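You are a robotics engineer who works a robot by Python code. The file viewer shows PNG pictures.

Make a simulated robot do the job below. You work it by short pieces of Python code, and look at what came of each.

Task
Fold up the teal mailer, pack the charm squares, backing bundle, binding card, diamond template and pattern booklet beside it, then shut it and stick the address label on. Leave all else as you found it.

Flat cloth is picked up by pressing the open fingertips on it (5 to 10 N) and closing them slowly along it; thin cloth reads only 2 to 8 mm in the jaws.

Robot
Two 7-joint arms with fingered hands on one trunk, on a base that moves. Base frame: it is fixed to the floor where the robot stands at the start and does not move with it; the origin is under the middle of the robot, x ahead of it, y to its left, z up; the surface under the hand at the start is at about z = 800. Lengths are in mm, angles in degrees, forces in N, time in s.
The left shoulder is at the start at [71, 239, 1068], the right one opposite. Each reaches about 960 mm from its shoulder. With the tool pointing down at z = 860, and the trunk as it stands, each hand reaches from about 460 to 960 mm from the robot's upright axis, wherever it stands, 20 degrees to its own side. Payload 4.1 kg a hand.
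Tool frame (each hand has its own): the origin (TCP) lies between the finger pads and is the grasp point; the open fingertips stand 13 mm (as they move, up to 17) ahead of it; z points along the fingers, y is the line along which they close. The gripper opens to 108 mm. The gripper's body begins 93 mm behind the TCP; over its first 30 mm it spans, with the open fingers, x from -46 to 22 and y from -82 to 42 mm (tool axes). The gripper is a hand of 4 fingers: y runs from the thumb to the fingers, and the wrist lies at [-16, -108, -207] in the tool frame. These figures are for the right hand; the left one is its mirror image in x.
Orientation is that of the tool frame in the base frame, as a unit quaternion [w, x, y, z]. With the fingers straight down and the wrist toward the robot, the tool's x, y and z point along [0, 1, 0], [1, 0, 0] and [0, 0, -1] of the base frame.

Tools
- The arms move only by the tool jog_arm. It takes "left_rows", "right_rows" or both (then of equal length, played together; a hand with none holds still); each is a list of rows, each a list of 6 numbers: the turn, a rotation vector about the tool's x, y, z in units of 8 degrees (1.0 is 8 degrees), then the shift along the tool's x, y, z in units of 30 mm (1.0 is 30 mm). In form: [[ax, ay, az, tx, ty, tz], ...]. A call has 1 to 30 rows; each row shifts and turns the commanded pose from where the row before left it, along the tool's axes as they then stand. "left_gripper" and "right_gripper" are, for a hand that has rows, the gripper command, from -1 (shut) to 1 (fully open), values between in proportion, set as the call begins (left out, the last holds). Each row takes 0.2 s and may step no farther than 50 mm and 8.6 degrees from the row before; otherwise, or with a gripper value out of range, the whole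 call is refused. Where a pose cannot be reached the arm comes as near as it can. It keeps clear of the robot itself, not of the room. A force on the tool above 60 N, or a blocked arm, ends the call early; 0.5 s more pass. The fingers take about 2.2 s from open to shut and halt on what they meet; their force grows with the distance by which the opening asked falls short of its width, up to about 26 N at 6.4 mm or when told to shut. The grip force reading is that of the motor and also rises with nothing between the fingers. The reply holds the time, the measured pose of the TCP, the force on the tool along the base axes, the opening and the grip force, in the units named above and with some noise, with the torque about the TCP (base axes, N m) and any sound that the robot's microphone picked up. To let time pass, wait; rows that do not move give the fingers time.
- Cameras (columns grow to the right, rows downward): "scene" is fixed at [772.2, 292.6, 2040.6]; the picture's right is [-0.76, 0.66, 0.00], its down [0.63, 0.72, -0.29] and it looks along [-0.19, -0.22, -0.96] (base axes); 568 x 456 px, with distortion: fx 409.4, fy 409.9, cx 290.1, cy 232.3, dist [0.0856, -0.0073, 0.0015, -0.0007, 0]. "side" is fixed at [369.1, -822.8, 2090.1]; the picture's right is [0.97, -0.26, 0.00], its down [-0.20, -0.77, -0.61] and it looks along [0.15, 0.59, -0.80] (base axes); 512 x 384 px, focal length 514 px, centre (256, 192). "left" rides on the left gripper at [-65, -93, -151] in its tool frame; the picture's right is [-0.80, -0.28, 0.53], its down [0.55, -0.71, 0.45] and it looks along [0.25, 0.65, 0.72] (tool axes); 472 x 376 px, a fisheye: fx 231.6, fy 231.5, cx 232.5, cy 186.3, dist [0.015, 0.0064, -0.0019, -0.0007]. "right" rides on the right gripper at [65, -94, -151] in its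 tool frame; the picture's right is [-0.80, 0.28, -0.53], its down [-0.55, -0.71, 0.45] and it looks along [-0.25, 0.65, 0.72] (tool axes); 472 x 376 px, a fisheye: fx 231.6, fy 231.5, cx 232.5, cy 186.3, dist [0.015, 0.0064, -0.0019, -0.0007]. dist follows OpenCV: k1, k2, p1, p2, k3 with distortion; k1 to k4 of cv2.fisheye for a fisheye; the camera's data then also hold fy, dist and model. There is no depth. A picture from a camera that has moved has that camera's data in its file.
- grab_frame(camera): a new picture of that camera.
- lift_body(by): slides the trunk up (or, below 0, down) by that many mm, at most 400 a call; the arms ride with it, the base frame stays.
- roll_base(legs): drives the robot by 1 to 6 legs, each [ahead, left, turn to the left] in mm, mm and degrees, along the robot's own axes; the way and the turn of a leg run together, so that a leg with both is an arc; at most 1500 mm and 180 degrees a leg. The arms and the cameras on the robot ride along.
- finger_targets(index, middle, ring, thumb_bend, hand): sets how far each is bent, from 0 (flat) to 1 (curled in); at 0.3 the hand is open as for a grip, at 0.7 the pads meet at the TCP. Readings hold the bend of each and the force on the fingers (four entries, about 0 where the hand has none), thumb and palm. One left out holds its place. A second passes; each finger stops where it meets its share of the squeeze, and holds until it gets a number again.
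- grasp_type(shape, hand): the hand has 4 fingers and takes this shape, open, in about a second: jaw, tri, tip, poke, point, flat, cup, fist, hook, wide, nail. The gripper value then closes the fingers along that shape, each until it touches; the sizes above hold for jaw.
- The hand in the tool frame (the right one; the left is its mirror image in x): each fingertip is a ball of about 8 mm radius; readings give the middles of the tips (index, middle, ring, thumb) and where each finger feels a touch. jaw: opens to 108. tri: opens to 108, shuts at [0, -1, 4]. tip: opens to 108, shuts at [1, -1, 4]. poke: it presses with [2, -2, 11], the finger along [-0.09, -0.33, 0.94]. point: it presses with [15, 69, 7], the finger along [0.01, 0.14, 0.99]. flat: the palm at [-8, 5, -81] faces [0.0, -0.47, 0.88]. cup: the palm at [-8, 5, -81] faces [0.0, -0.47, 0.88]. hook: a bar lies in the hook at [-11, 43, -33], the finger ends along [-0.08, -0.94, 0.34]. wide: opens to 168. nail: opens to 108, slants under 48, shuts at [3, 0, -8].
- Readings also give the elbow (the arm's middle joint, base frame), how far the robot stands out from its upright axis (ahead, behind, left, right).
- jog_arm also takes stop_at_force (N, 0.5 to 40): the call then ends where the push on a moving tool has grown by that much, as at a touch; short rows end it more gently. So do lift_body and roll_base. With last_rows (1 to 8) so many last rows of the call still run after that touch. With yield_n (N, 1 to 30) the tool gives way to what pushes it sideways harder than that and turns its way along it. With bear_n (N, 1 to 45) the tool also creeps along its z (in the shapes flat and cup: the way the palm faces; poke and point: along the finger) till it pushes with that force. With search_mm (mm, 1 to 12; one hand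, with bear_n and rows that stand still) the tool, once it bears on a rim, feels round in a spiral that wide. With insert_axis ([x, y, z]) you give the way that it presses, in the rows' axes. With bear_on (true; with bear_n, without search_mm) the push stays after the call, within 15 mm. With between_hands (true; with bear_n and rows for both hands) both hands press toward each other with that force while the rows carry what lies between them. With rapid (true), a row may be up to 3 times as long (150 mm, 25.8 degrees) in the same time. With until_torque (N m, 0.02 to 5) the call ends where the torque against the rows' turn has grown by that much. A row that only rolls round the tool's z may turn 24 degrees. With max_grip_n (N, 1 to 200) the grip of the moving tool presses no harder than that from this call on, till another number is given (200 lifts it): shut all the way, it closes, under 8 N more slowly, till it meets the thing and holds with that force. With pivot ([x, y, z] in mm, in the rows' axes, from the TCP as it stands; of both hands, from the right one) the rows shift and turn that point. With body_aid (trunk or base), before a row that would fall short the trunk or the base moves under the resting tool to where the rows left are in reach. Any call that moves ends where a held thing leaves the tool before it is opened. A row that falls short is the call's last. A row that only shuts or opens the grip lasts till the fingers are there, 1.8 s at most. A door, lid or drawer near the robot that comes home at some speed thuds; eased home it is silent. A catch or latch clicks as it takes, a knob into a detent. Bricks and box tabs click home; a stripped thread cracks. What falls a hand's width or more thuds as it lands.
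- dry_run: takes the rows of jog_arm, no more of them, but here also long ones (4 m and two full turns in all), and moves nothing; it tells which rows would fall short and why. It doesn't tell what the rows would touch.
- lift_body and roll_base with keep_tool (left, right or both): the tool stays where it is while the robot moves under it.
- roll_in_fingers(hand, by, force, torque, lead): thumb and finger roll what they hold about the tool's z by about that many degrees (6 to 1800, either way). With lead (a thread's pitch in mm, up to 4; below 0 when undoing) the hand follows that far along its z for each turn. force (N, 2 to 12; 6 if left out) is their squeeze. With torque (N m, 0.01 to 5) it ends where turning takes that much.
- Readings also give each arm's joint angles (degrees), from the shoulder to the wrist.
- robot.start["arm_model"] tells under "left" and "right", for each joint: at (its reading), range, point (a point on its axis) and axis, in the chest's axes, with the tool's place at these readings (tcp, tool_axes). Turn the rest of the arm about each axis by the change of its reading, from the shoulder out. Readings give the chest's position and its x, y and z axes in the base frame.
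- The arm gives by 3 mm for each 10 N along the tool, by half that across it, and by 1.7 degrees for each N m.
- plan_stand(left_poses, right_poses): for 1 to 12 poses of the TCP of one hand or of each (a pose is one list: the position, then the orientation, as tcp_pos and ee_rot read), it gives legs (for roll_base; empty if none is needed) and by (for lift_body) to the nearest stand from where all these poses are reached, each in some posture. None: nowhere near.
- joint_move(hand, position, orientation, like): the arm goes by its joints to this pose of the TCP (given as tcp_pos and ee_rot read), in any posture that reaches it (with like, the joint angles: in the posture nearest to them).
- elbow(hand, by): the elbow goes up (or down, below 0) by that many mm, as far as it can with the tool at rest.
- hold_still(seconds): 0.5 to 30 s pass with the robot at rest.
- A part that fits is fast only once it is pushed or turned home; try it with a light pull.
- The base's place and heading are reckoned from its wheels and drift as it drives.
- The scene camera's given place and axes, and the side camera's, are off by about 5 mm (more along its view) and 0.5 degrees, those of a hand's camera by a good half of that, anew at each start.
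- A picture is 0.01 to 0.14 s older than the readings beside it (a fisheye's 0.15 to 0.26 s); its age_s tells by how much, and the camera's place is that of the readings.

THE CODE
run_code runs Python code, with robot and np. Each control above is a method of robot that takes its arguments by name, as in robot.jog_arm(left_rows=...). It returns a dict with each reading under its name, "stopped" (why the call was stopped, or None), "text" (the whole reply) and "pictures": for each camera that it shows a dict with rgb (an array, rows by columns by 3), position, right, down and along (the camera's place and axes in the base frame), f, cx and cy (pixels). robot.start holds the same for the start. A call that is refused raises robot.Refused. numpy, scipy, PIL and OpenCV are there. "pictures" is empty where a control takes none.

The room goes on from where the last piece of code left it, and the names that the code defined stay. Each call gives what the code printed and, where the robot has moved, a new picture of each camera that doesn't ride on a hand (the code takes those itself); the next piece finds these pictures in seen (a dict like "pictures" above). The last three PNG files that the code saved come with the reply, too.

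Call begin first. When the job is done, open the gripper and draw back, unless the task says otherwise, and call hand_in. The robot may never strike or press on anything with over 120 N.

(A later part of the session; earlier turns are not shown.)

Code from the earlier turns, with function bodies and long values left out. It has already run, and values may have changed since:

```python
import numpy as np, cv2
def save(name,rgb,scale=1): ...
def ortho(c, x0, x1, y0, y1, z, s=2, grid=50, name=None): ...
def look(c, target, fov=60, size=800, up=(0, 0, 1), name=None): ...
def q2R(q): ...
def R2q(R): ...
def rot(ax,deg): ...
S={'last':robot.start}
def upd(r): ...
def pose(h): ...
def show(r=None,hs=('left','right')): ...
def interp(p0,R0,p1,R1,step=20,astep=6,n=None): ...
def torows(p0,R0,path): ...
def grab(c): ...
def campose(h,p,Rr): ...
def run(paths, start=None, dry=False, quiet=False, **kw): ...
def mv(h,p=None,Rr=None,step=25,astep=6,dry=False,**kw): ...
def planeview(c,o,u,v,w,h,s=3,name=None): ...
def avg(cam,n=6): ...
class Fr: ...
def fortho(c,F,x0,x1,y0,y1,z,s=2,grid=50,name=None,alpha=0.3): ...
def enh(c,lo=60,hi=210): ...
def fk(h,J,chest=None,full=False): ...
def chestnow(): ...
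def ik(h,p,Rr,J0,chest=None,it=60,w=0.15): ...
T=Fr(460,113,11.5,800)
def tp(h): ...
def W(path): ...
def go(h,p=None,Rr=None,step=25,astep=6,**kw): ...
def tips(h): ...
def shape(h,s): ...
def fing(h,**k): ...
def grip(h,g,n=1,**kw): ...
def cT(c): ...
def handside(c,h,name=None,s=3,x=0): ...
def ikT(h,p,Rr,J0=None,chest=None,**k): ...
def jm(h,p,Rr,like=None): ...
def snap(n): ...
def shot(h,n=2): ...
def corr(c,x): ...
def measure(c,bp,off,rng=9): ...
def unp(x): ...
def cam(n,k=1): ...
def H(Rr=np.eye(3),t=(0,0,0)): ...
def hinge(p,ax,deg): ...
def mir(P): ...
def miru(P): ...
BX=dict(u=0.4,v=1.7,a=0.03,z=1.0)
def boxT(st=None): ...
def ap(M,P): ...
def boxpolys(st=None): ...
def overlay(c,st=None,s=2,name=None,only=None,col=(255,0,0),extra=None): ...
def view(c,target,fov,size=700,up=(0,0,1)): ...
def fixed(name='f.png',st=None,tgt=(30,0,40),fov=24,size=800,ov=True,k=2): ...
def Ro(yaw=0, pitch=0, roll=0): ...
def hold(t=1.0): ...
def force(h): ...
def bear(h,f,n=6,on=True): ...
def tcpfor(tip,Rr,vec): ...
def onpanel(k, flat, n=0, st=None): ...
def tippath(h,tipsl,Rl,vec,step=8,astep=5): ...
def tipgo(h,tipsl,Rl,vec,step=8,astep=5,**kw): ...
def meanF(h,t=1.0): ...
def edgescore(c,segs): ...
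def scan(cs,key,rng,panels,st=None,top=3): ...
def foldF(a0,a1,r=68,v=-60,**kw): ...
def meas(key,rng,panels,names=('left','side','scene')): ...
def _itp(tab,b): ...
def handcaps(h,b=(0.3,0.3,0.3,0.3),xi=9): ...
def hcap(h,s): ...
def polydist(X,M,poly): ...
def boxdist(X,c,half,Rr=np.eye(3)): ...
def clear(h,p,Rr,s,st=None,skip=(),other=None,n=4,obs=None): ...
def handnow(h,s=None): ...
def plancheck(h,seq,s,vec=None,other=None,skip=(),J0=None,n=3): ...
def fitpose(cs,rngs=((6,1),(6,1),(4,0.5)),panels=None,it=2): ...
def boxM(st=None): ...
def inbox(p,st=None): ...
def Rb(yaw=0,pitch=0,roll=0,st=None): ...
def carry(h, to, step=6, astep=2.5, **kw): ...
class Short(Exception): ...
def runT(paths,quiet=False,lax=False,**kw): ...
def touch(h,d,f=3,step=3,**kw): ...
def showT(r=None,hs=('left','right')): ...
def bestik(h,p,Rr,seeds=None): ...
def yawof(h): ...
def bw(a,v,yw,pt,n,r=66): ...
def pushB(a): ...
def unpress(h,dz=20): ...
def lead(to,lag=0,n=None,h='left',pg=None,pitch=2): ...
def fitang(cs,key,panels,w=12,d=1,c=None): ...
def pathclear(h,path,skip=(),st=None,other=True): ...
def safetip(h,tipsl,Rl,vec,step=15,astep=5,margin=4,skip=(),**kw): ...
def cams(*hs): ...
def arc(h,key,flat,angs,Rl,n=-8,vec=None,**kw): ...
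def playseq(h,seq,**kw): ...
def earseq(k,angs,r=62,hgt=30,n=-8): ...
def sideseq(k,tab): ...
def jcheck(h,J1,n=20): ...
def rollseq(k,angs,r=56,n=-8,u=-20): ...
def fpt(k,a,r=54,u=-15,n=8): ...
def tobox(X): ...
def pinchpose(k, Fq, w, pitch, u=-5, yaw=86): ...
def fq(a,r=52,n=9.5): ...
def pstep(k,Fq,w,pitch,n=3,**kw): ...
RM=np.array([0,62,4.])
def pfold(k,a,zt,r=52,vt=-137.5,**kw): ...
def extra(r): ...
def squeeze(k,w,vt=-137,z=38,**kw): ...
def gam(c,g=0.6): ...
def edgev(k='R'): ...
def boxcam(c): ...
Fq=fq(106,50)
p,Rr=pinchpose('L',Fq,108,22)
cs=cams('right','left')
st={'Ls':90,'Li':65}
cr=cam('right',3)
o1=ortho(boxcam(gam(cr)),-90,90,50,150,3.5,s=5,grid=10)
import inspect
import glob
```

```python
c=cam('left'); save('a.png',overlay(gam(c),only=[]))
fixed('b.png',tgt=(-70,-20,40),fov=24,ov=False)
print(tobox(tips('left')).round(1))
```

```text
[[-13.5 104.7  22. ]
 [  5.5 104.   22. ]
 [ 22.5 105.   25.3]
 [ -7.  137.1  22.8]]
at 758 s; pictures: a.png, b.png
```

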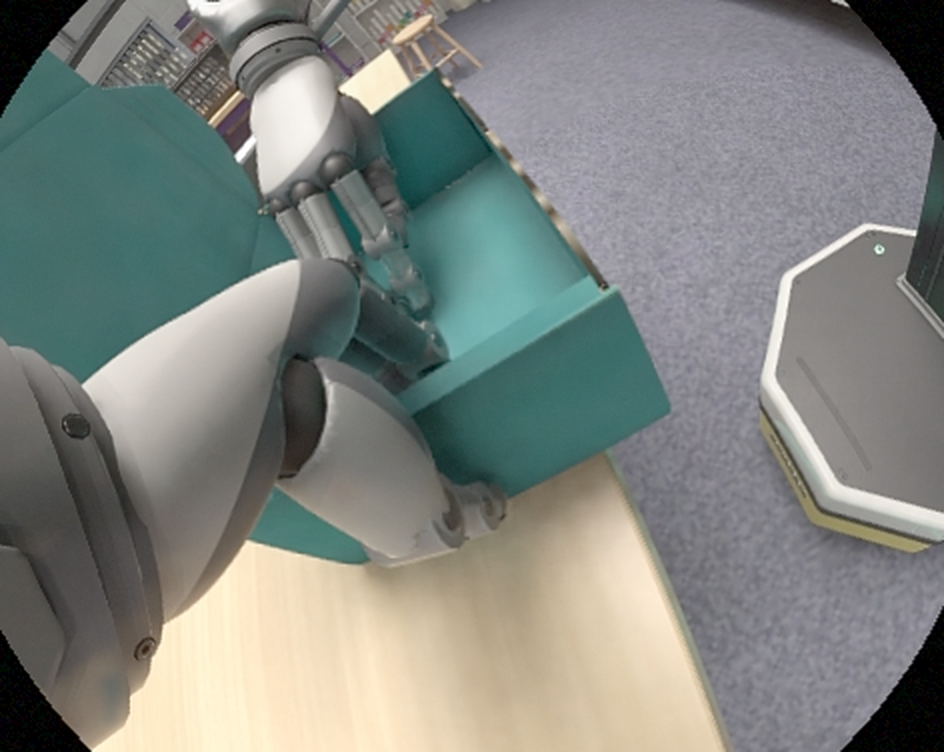

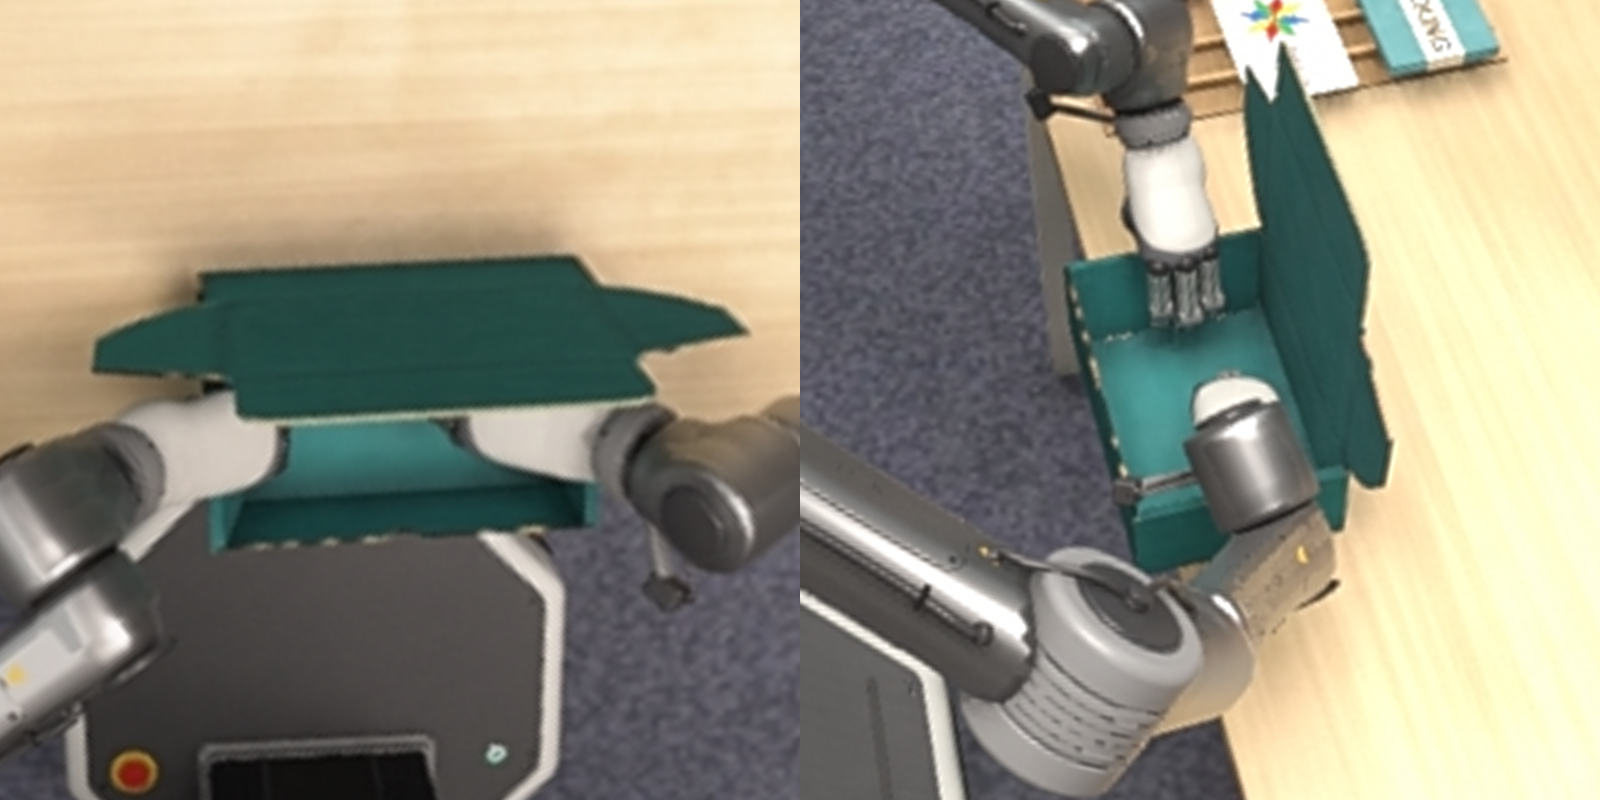

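```python
r=squeeze('L',8,vt=-138,z=20)
r=grip('left',-1,3); print(r['left_gripper_width'],r['left_finger forces'],extra(r))
r=hold(1.0); print(r['left_gripper_width'],r['left_finger forces'],extra(r),force('left').round(1)); print(tobox(tips('left')).round(1))
```

```text
w 11.3 F [ 3.3 -1.8 -0.3] ff [9.3, 4.9, 2.2, 0.0, 15.1, 0.1] mid [  3.2 116.4  20.1] th [ -8.7 136.6  22.4] J [ 26  36 -50  99  65 -57 -39] [('heard', 'click, click')] None
    11.6 [7.0, 3.4, 1.7, 0.0, 9.4, 0.0] [ 2.4 -2.3  1.2] {'heard': 'click, click'} {}
9.4 [12.0, 5.8, 4.2, 0.0, 19.5, 0.0] {}
9.4 [12.0, 5.8, 4.3, 0.0, 19.6, 0.1] {} [ 3.6 -1.7  0.9]
[[-15.6 117.9  20. ]
 [  2.5 117.3  20.7]
 [ 19.9 117.1  23.5]
 [ -8.5 137.4  22.3]]
at 762 s; pictures: scene, side
```

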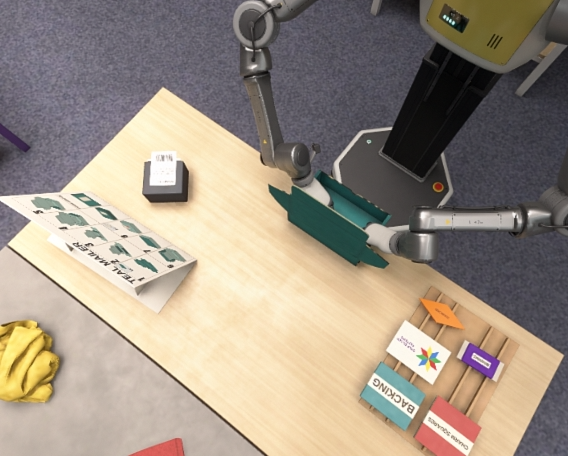

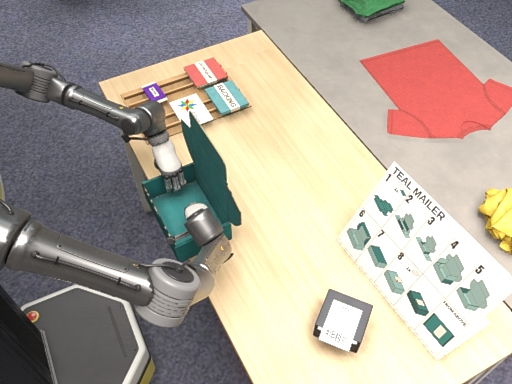

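```python
BX['Ls']=90;BX['Li']=90
unpress('right'); p,Rr=tp('right'); print(p.round(1))
print(pathclear('right',interp(p,Rr,p+[0,0,110],Rr,10,4)))
go('right',p+[0,0,110],Rr,step=20)
p,Rr=tp('right'); print(pathclear('right',interp(p,Rr,p+[-40,-170,30],Rr,10,4)))
go('right',p+[-40,-170,30],Rr,step=25)
cs=cams('left','right')
fixed('b.png',tgt=(-70,-20,40),fov=24)
save('a.png',np.hstack([overlay(gam(c),only=[]) for c in cs[2:]]))
```

```text
[-72.8 -87.   22.3]
(16, 'idx3', 'base', 0, 11)
t 764.5 
  right p [-71.7 -87.2 133.7] F [0.  0.7 0.2] w 29.1 ff [0.1, 0.1, 0.1, 0.0, 0.0, 0.0] J [  71   51 -104   93  -66   19  133]
(38, 'ring1', 'lid', 0, 18)
t 767.4 
  right p [-110.5 -253.9  164.2] F [ 0.1 -0.8 -0.1] w 29.1 ff [0.0, 0.0, 0.1, 0.1, 0.0, 0.1] J [ 57  74 -93 101 -55  29 107]
at 767 s; pictures: scene, side, b.png, a.png
```

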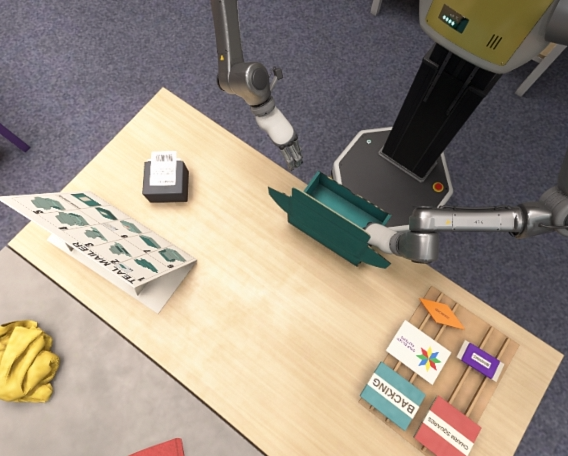

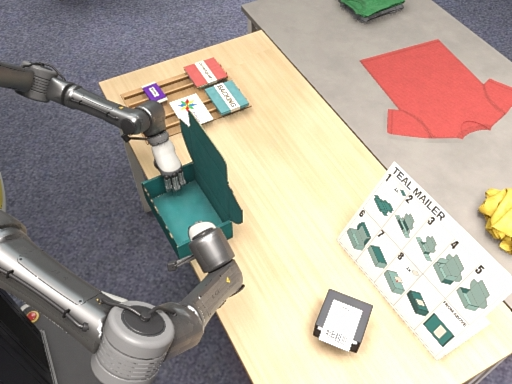

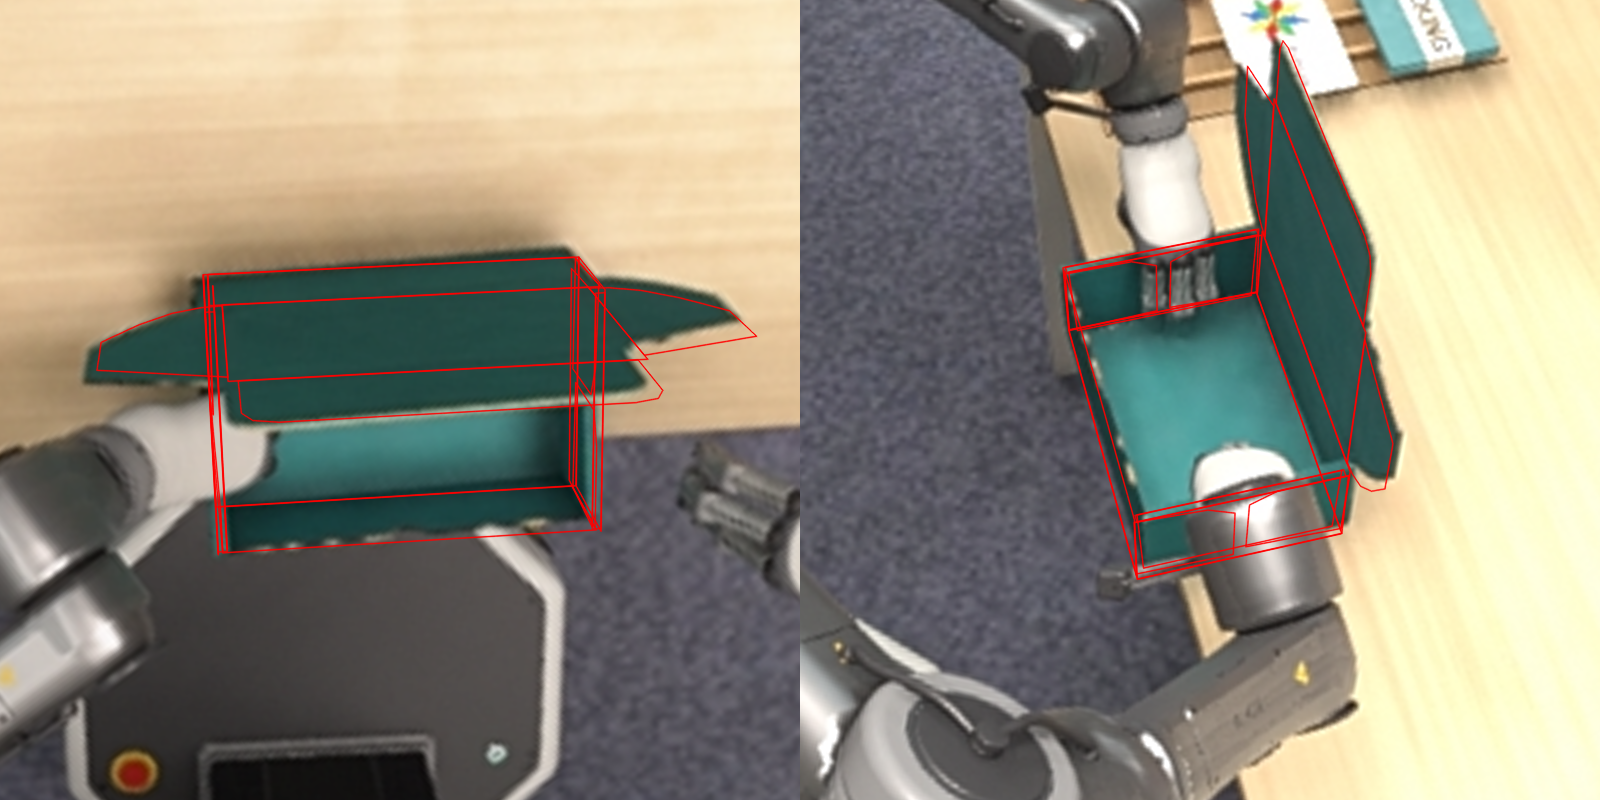

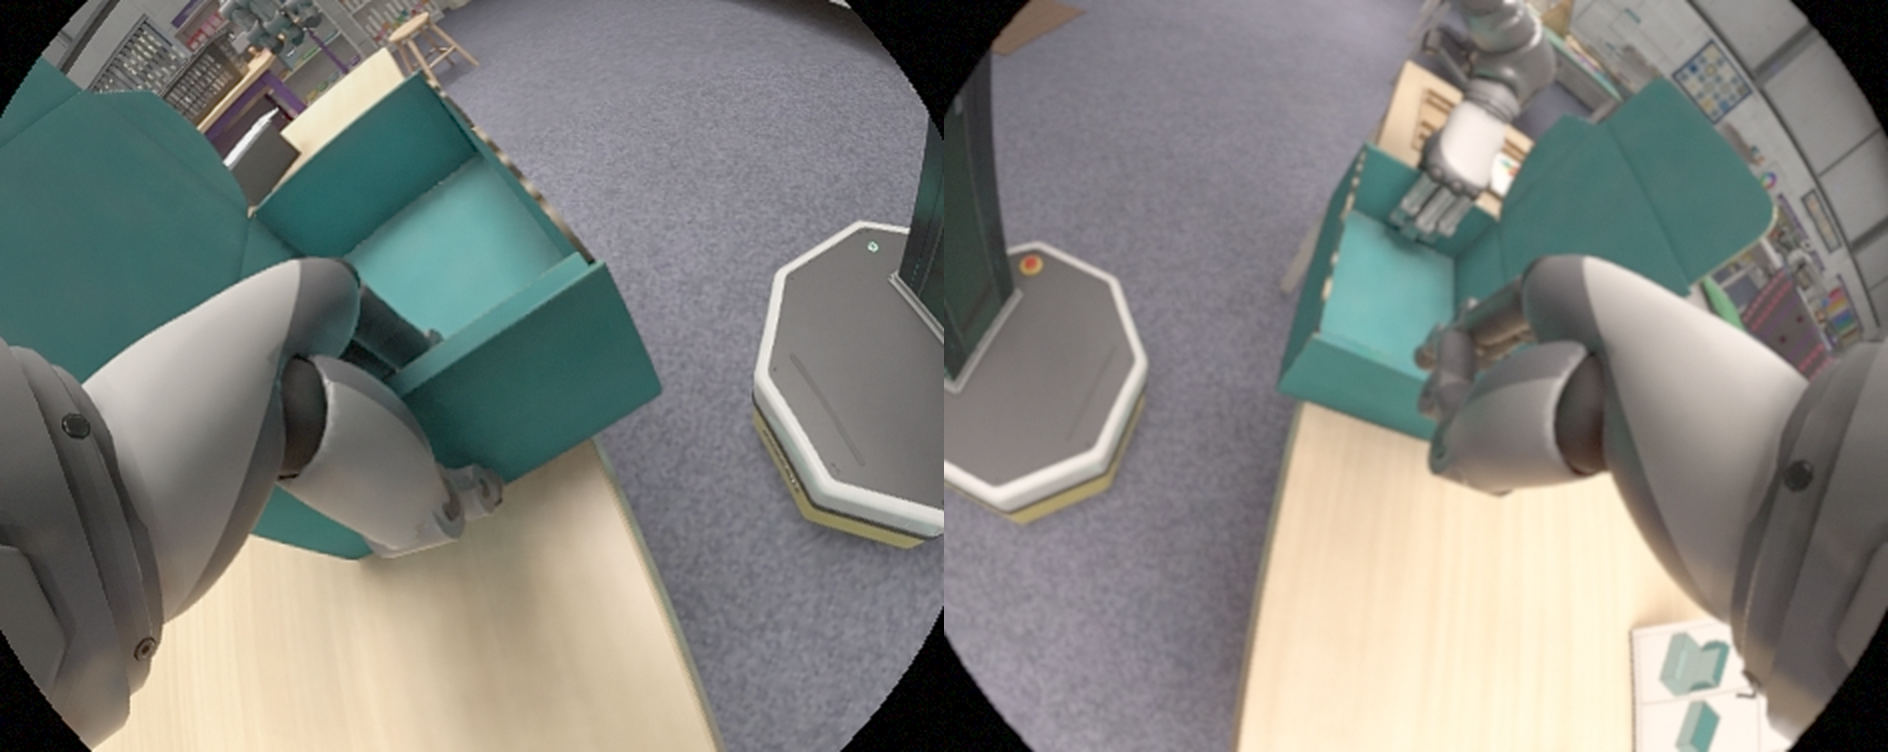

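```python
p,Rr=tp('left'); print(force('left').round(1))
r=go('left',p+[35,5,1.5],Rr,step=4,stop_at_force=8,lax=True); print(extra(r))
fixed('b.png',tgt=(-40,-20,40),fov=24,ov=False)
```

```text
[-0.4  0.3  2.5]
t 770.4 
  left p [-46.7 113.3  24.5] F [-0.2  0.2  0.2] w 9.1 ff [12.3, 4.6, 3.6, 0.0, 20.2, 0.0] J [ 30  35 -50  93  69 -58 -42]
   left_touch [[-8.7, 3.7, 2.8], [9.6, 4.7, 3.0], [27.4, 5.5, 0.1], [-0.4, -4.5, 2.6]]
{}
at 770 s; pictures: scene, side, b.png
```

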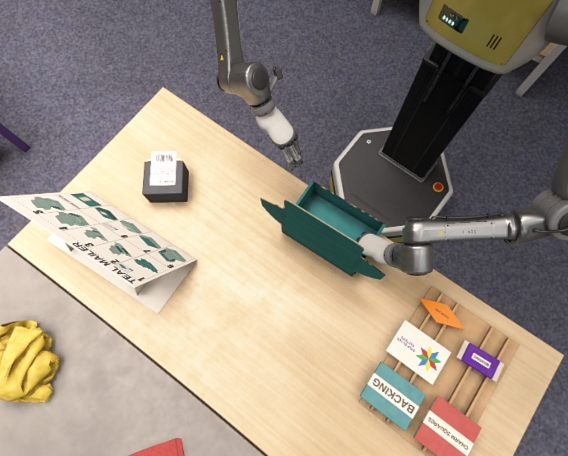

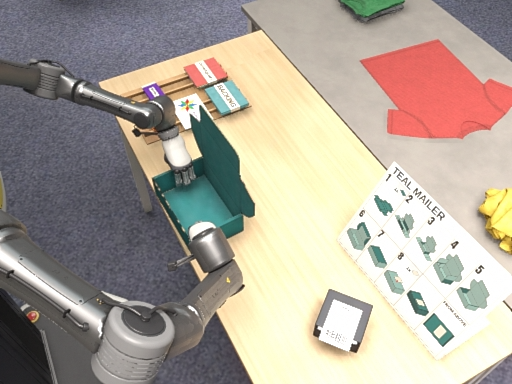

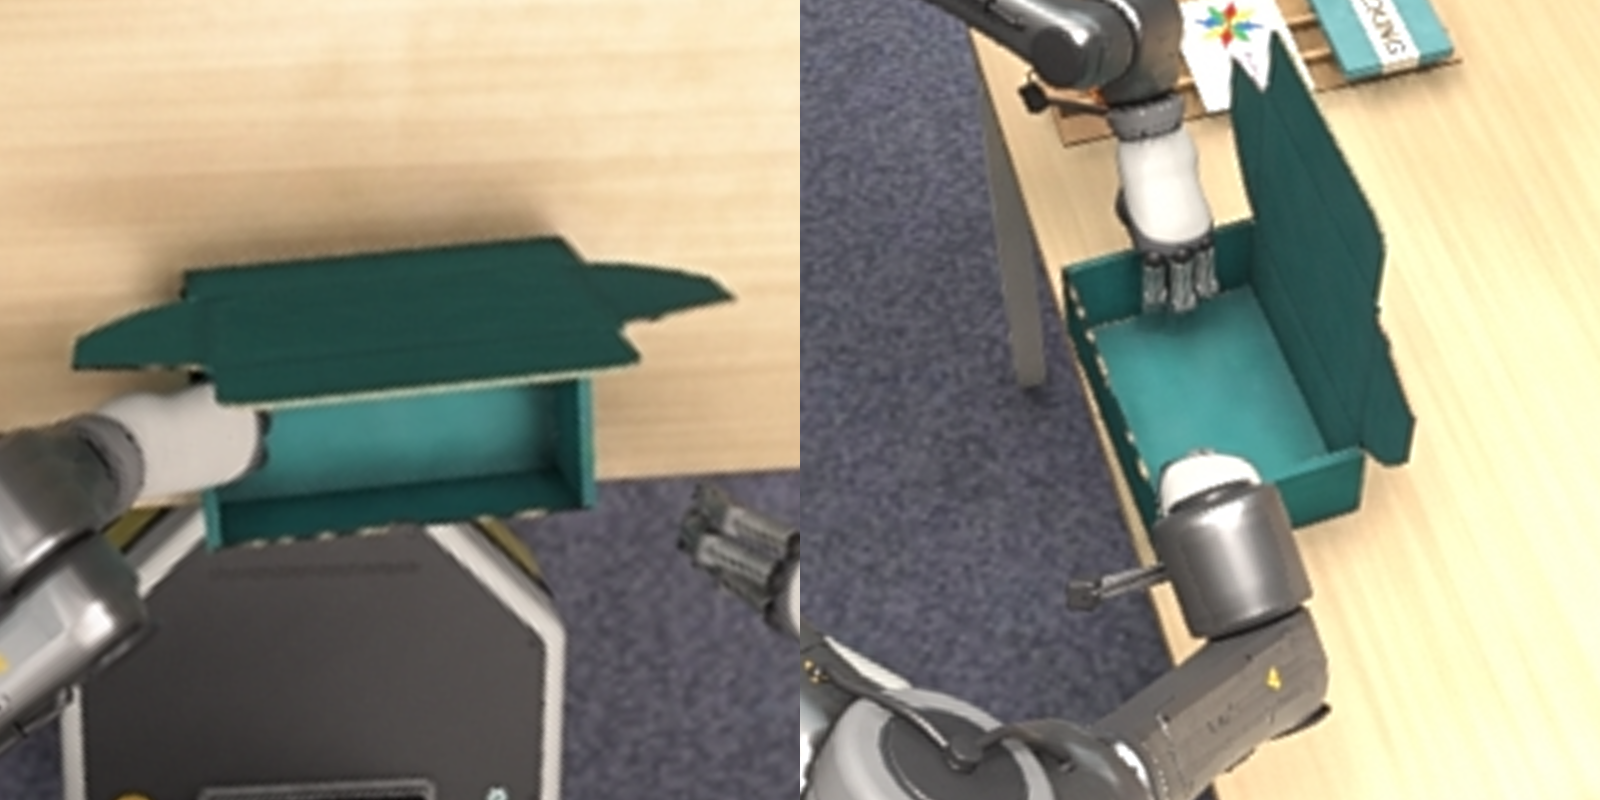

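```python
p,Rr=tp('left')
r=go('left',p+[40,8,-1],rot('z',-2.5)@Rr,step=4,stop_at_force=8,lax=True); print(extra(r))
r=grip('left',-0.3,6); print(r['left_gripper_width'],extra(r))
p,Rr=tp('left'); go('left',p+[0,0,110],Rr,step=15,stop_at_force=6)
p,Rr=tp('left'); go('left',p+[-50,110,30],Rr,step=20)
cs=cams('left','right')
BX.update(u=3,v=-2,a=1)
fitpose(cs[:2],((12,2),(12,2),(5,1)),panels=['base','F','B','L','R','lid','DL','DR','tuck'],it=3)
fixed('b.png',tgt=(0,0,40),fov=24)
save('a.png',np.hstack([overlay(gam(c),only=['F','B','L','R','Li','Ri','lid']) for c in cs[2:]]))
```

```text
t 773.2 
  left p [ -4.9 119.9  24.8] F [ 0.3  0.3 -0.3] w 9.1 ff [11.9, 4.9, 3.7, 0.0, 20.3, 0.0] J [ 35  32 -49  83  76 -60 -51]
   left_touch [[-8.6, 4.7, 2.6], [9.6, 5.2, 3.5], [27.2, 5.0, -0.7], [-1.2, -5.9, 1.8]]
{}
37.0 {}
t 780.7 
  left p [ -5.7 119.4 131.5] F [ 0.3 -0.3 -0.3] w 37.0 ff [0.1, 0.1, 0.0, 0.0, 0.1, 0.0] J [ 38  39 -46  98  77 -67 -39]
t 782.6 
  left p [-56.5 228.2 163.4] F [0.4 0.2 0.5] w 37.0 ff [0.0, 0.0, 0.0, 0.0, 0.0, 0.0] J [ 30  54 -38 110  86 -68 -44]
{'u': 2.7, 'v': -4.3, 'a': 1.2}
at 783 s; pictures: scene, side, b.png, a.png
```

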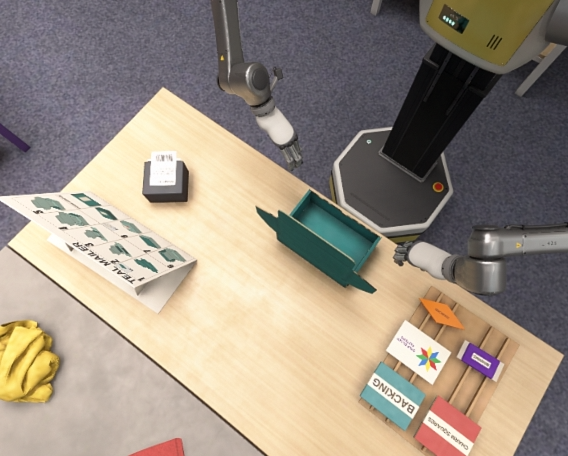

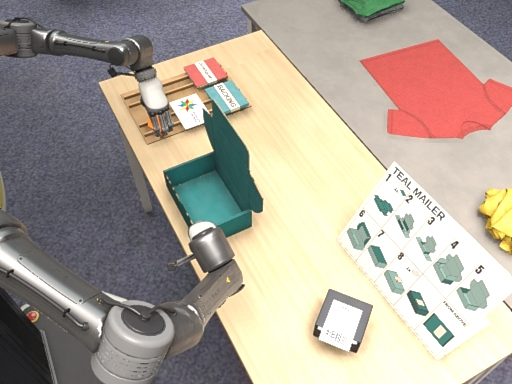

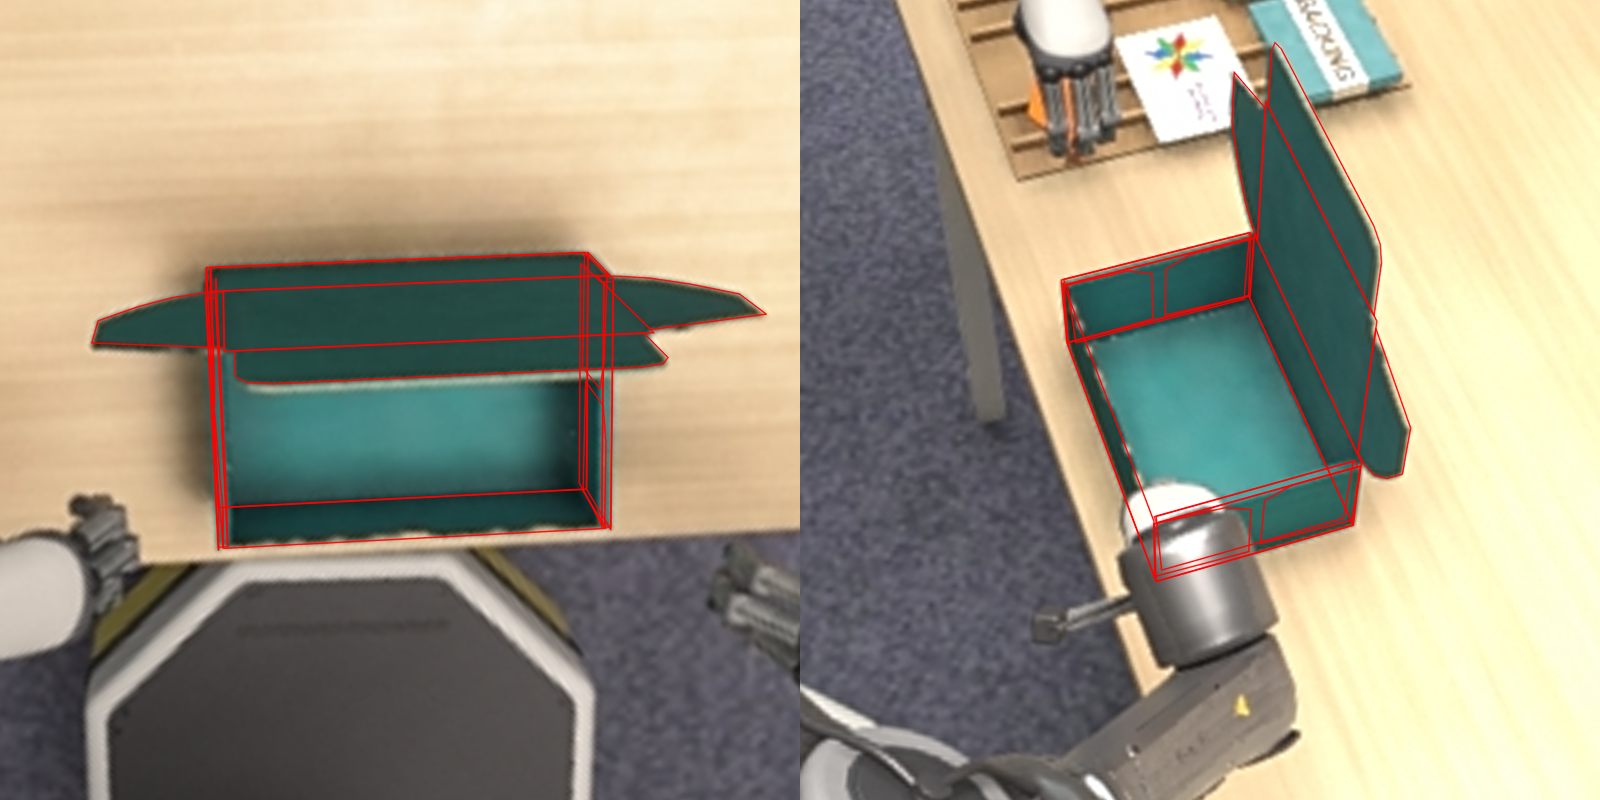

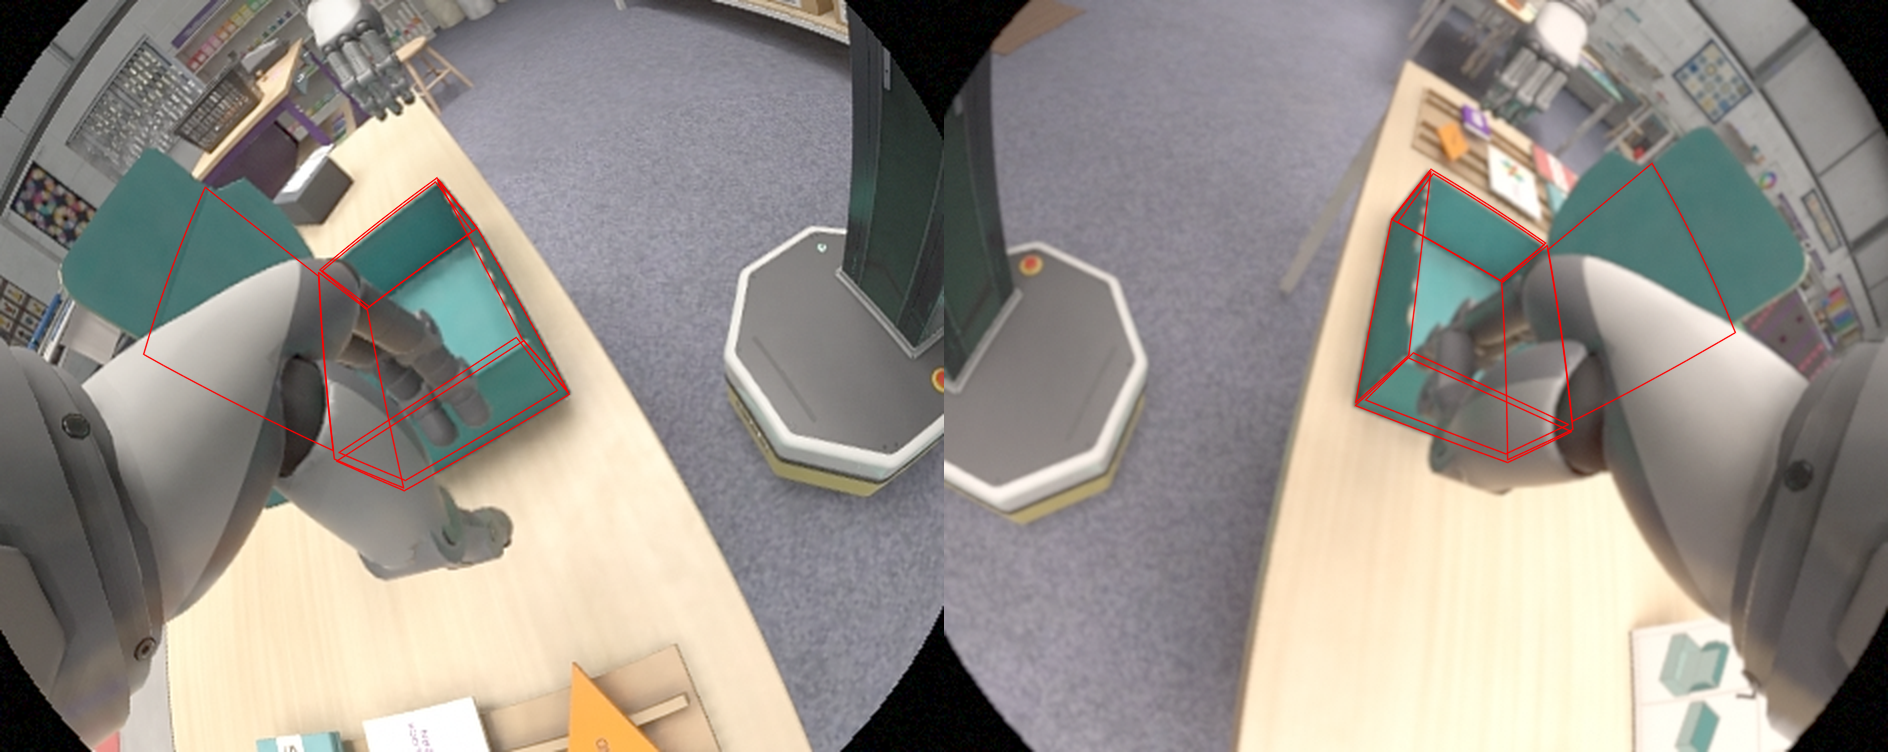

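```python
sc=cam('scene',4); sd=cam('side',4)
a=ortho(sc,-130,350,290,660,25,2.2,50); b=ortho(sd,-130,350,290,660,25,2.2,50)
save('a.png',np.hstack([a,b]))
print(S['last']['chest position'],T.l(S['last']['chest position']))
```

```text
[-125.4, -4.2, 1369.2] [-597.013844      1.86281343  569.2       ]
at 783 s; pictures: a.png
```

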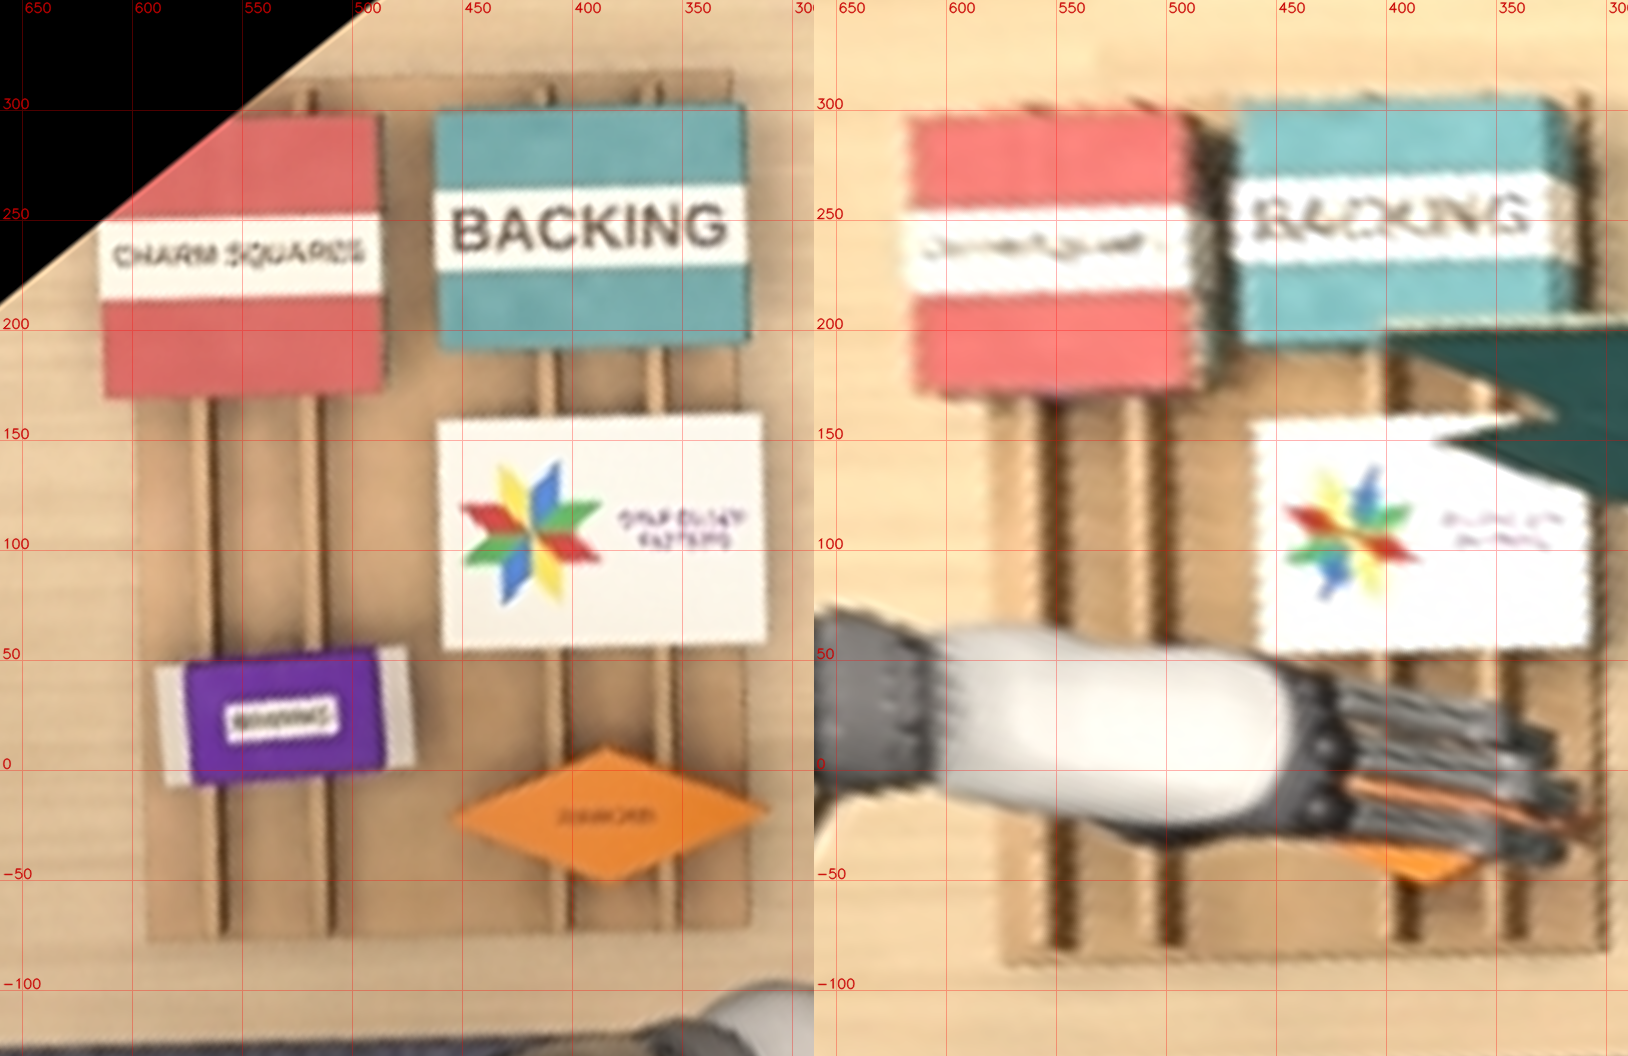

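```python
grip('left',1,1)
go('left',[-80,330,190],Ro(-40),quiet=True)
go('left',[-90,400,170],Ro(10))
c1=cam('left',2)
go('left',[40,430,170],Ro(10))
c2=cam('left',2)
save('a.png',np.hstack([overlay(c,only=[]) for c in (c1,c2)]))
print(c1['position'],c2['position'])
```

```text
t 792.3 
  left p [-90.9 399.1 169.7] F [ 0.6 -0.4  0.4] w 102.9 ff [0.0, 0.0, 0.0, 0.0, 0.0, 0.1] J [ -2  49 -16 126  20 -74  48]
t 794.7 
  left p [ 41.7 430.2 170.4] F [-0.5  0.6 -0.2] w 102.8 ff [0.1, 0.0, 0.1, 0.1, 0.0, 0.0] J [ 16  46 -20 102  26 -70  40]
[-168.22415159  321.77928078  318.73334567] [-35.59109805 348.32133715 317.73162438]
at 795 s; pictures: scene, side, a.png
```

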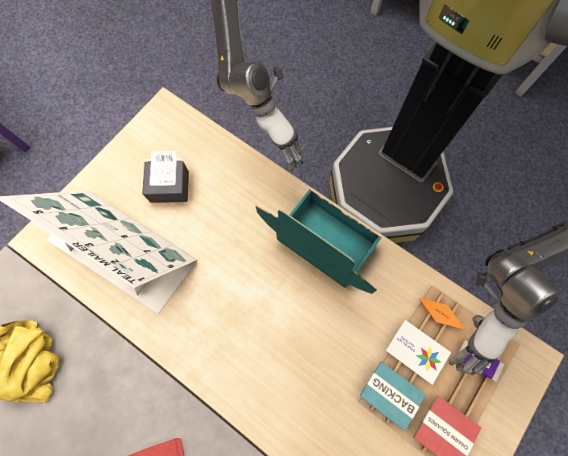

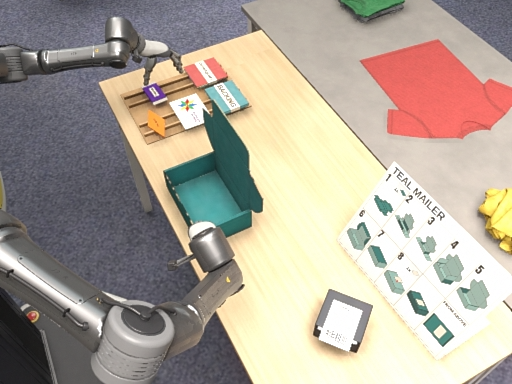

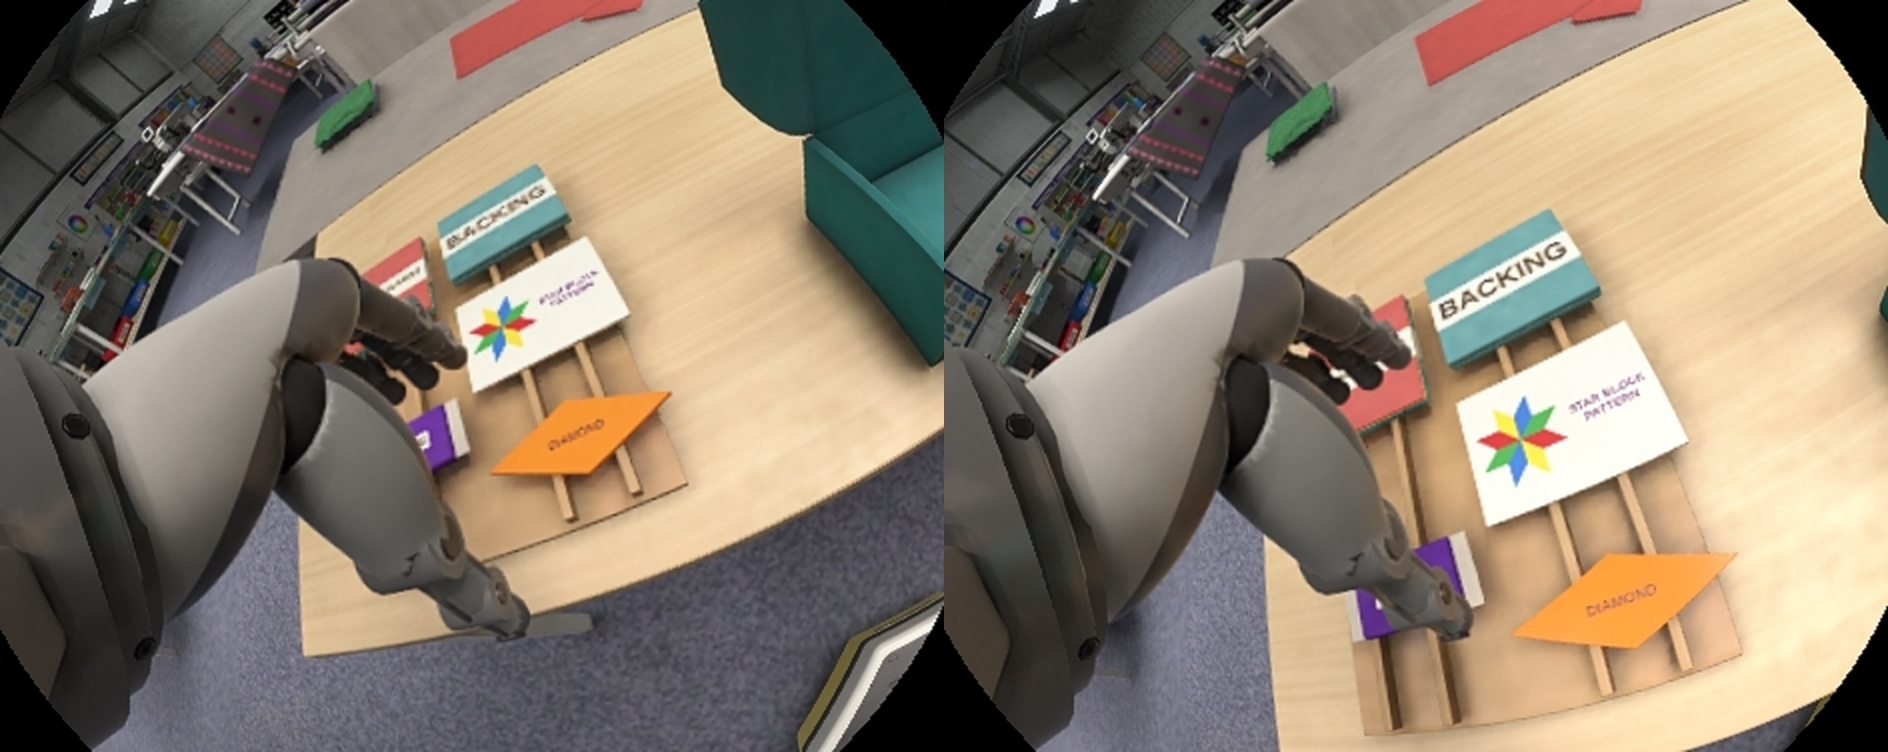

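```python
print(bestik('left',[90,580,110],Ro(25,20))[:1])
go('left',[80,580,120],Ro(25,20))
c3=cam('left',2)
go('left',[-90,590,100],Ro(25,35))
c4=cam('left',2)
save('a.png',np.hstack([overlay(c,only=[]) for c in (c3,c4)]))
print(c3['position'],c4['position'])
sc=cam('scene',4); sd=cam('side',4)
```

```text
[(np.float64(69.95031690747848), array([ 15.10795843,  46.95031691, -24.37336403,  73.41173662,  -1.48488826, -35.29362138,  66.63091285]))]
t 796.7 
  left p [ 79.9 580.8 120.1] F [ 0.4 -1.1 -0.3] w 102.8 ff [0.0, 0.1, 0.0, 0.0, 0.0, 0.0] J [ 12  39 -10  78   2 -40  49]
t 798.6 
  left p [-90.9 591.5 102.5] F [-0.2 -0.5  0.6] w 102.8 ff [0.0, 0.0, 0.1, 0.0, 0.0, 0.0] J [-15  24   9  94 -24 -18  53]
[-14.66010778 465.19954032 227.41559496] [-206.26791381  465.34976791  171.80258796]
at 799 s; pictures: scene, side, a.png
```

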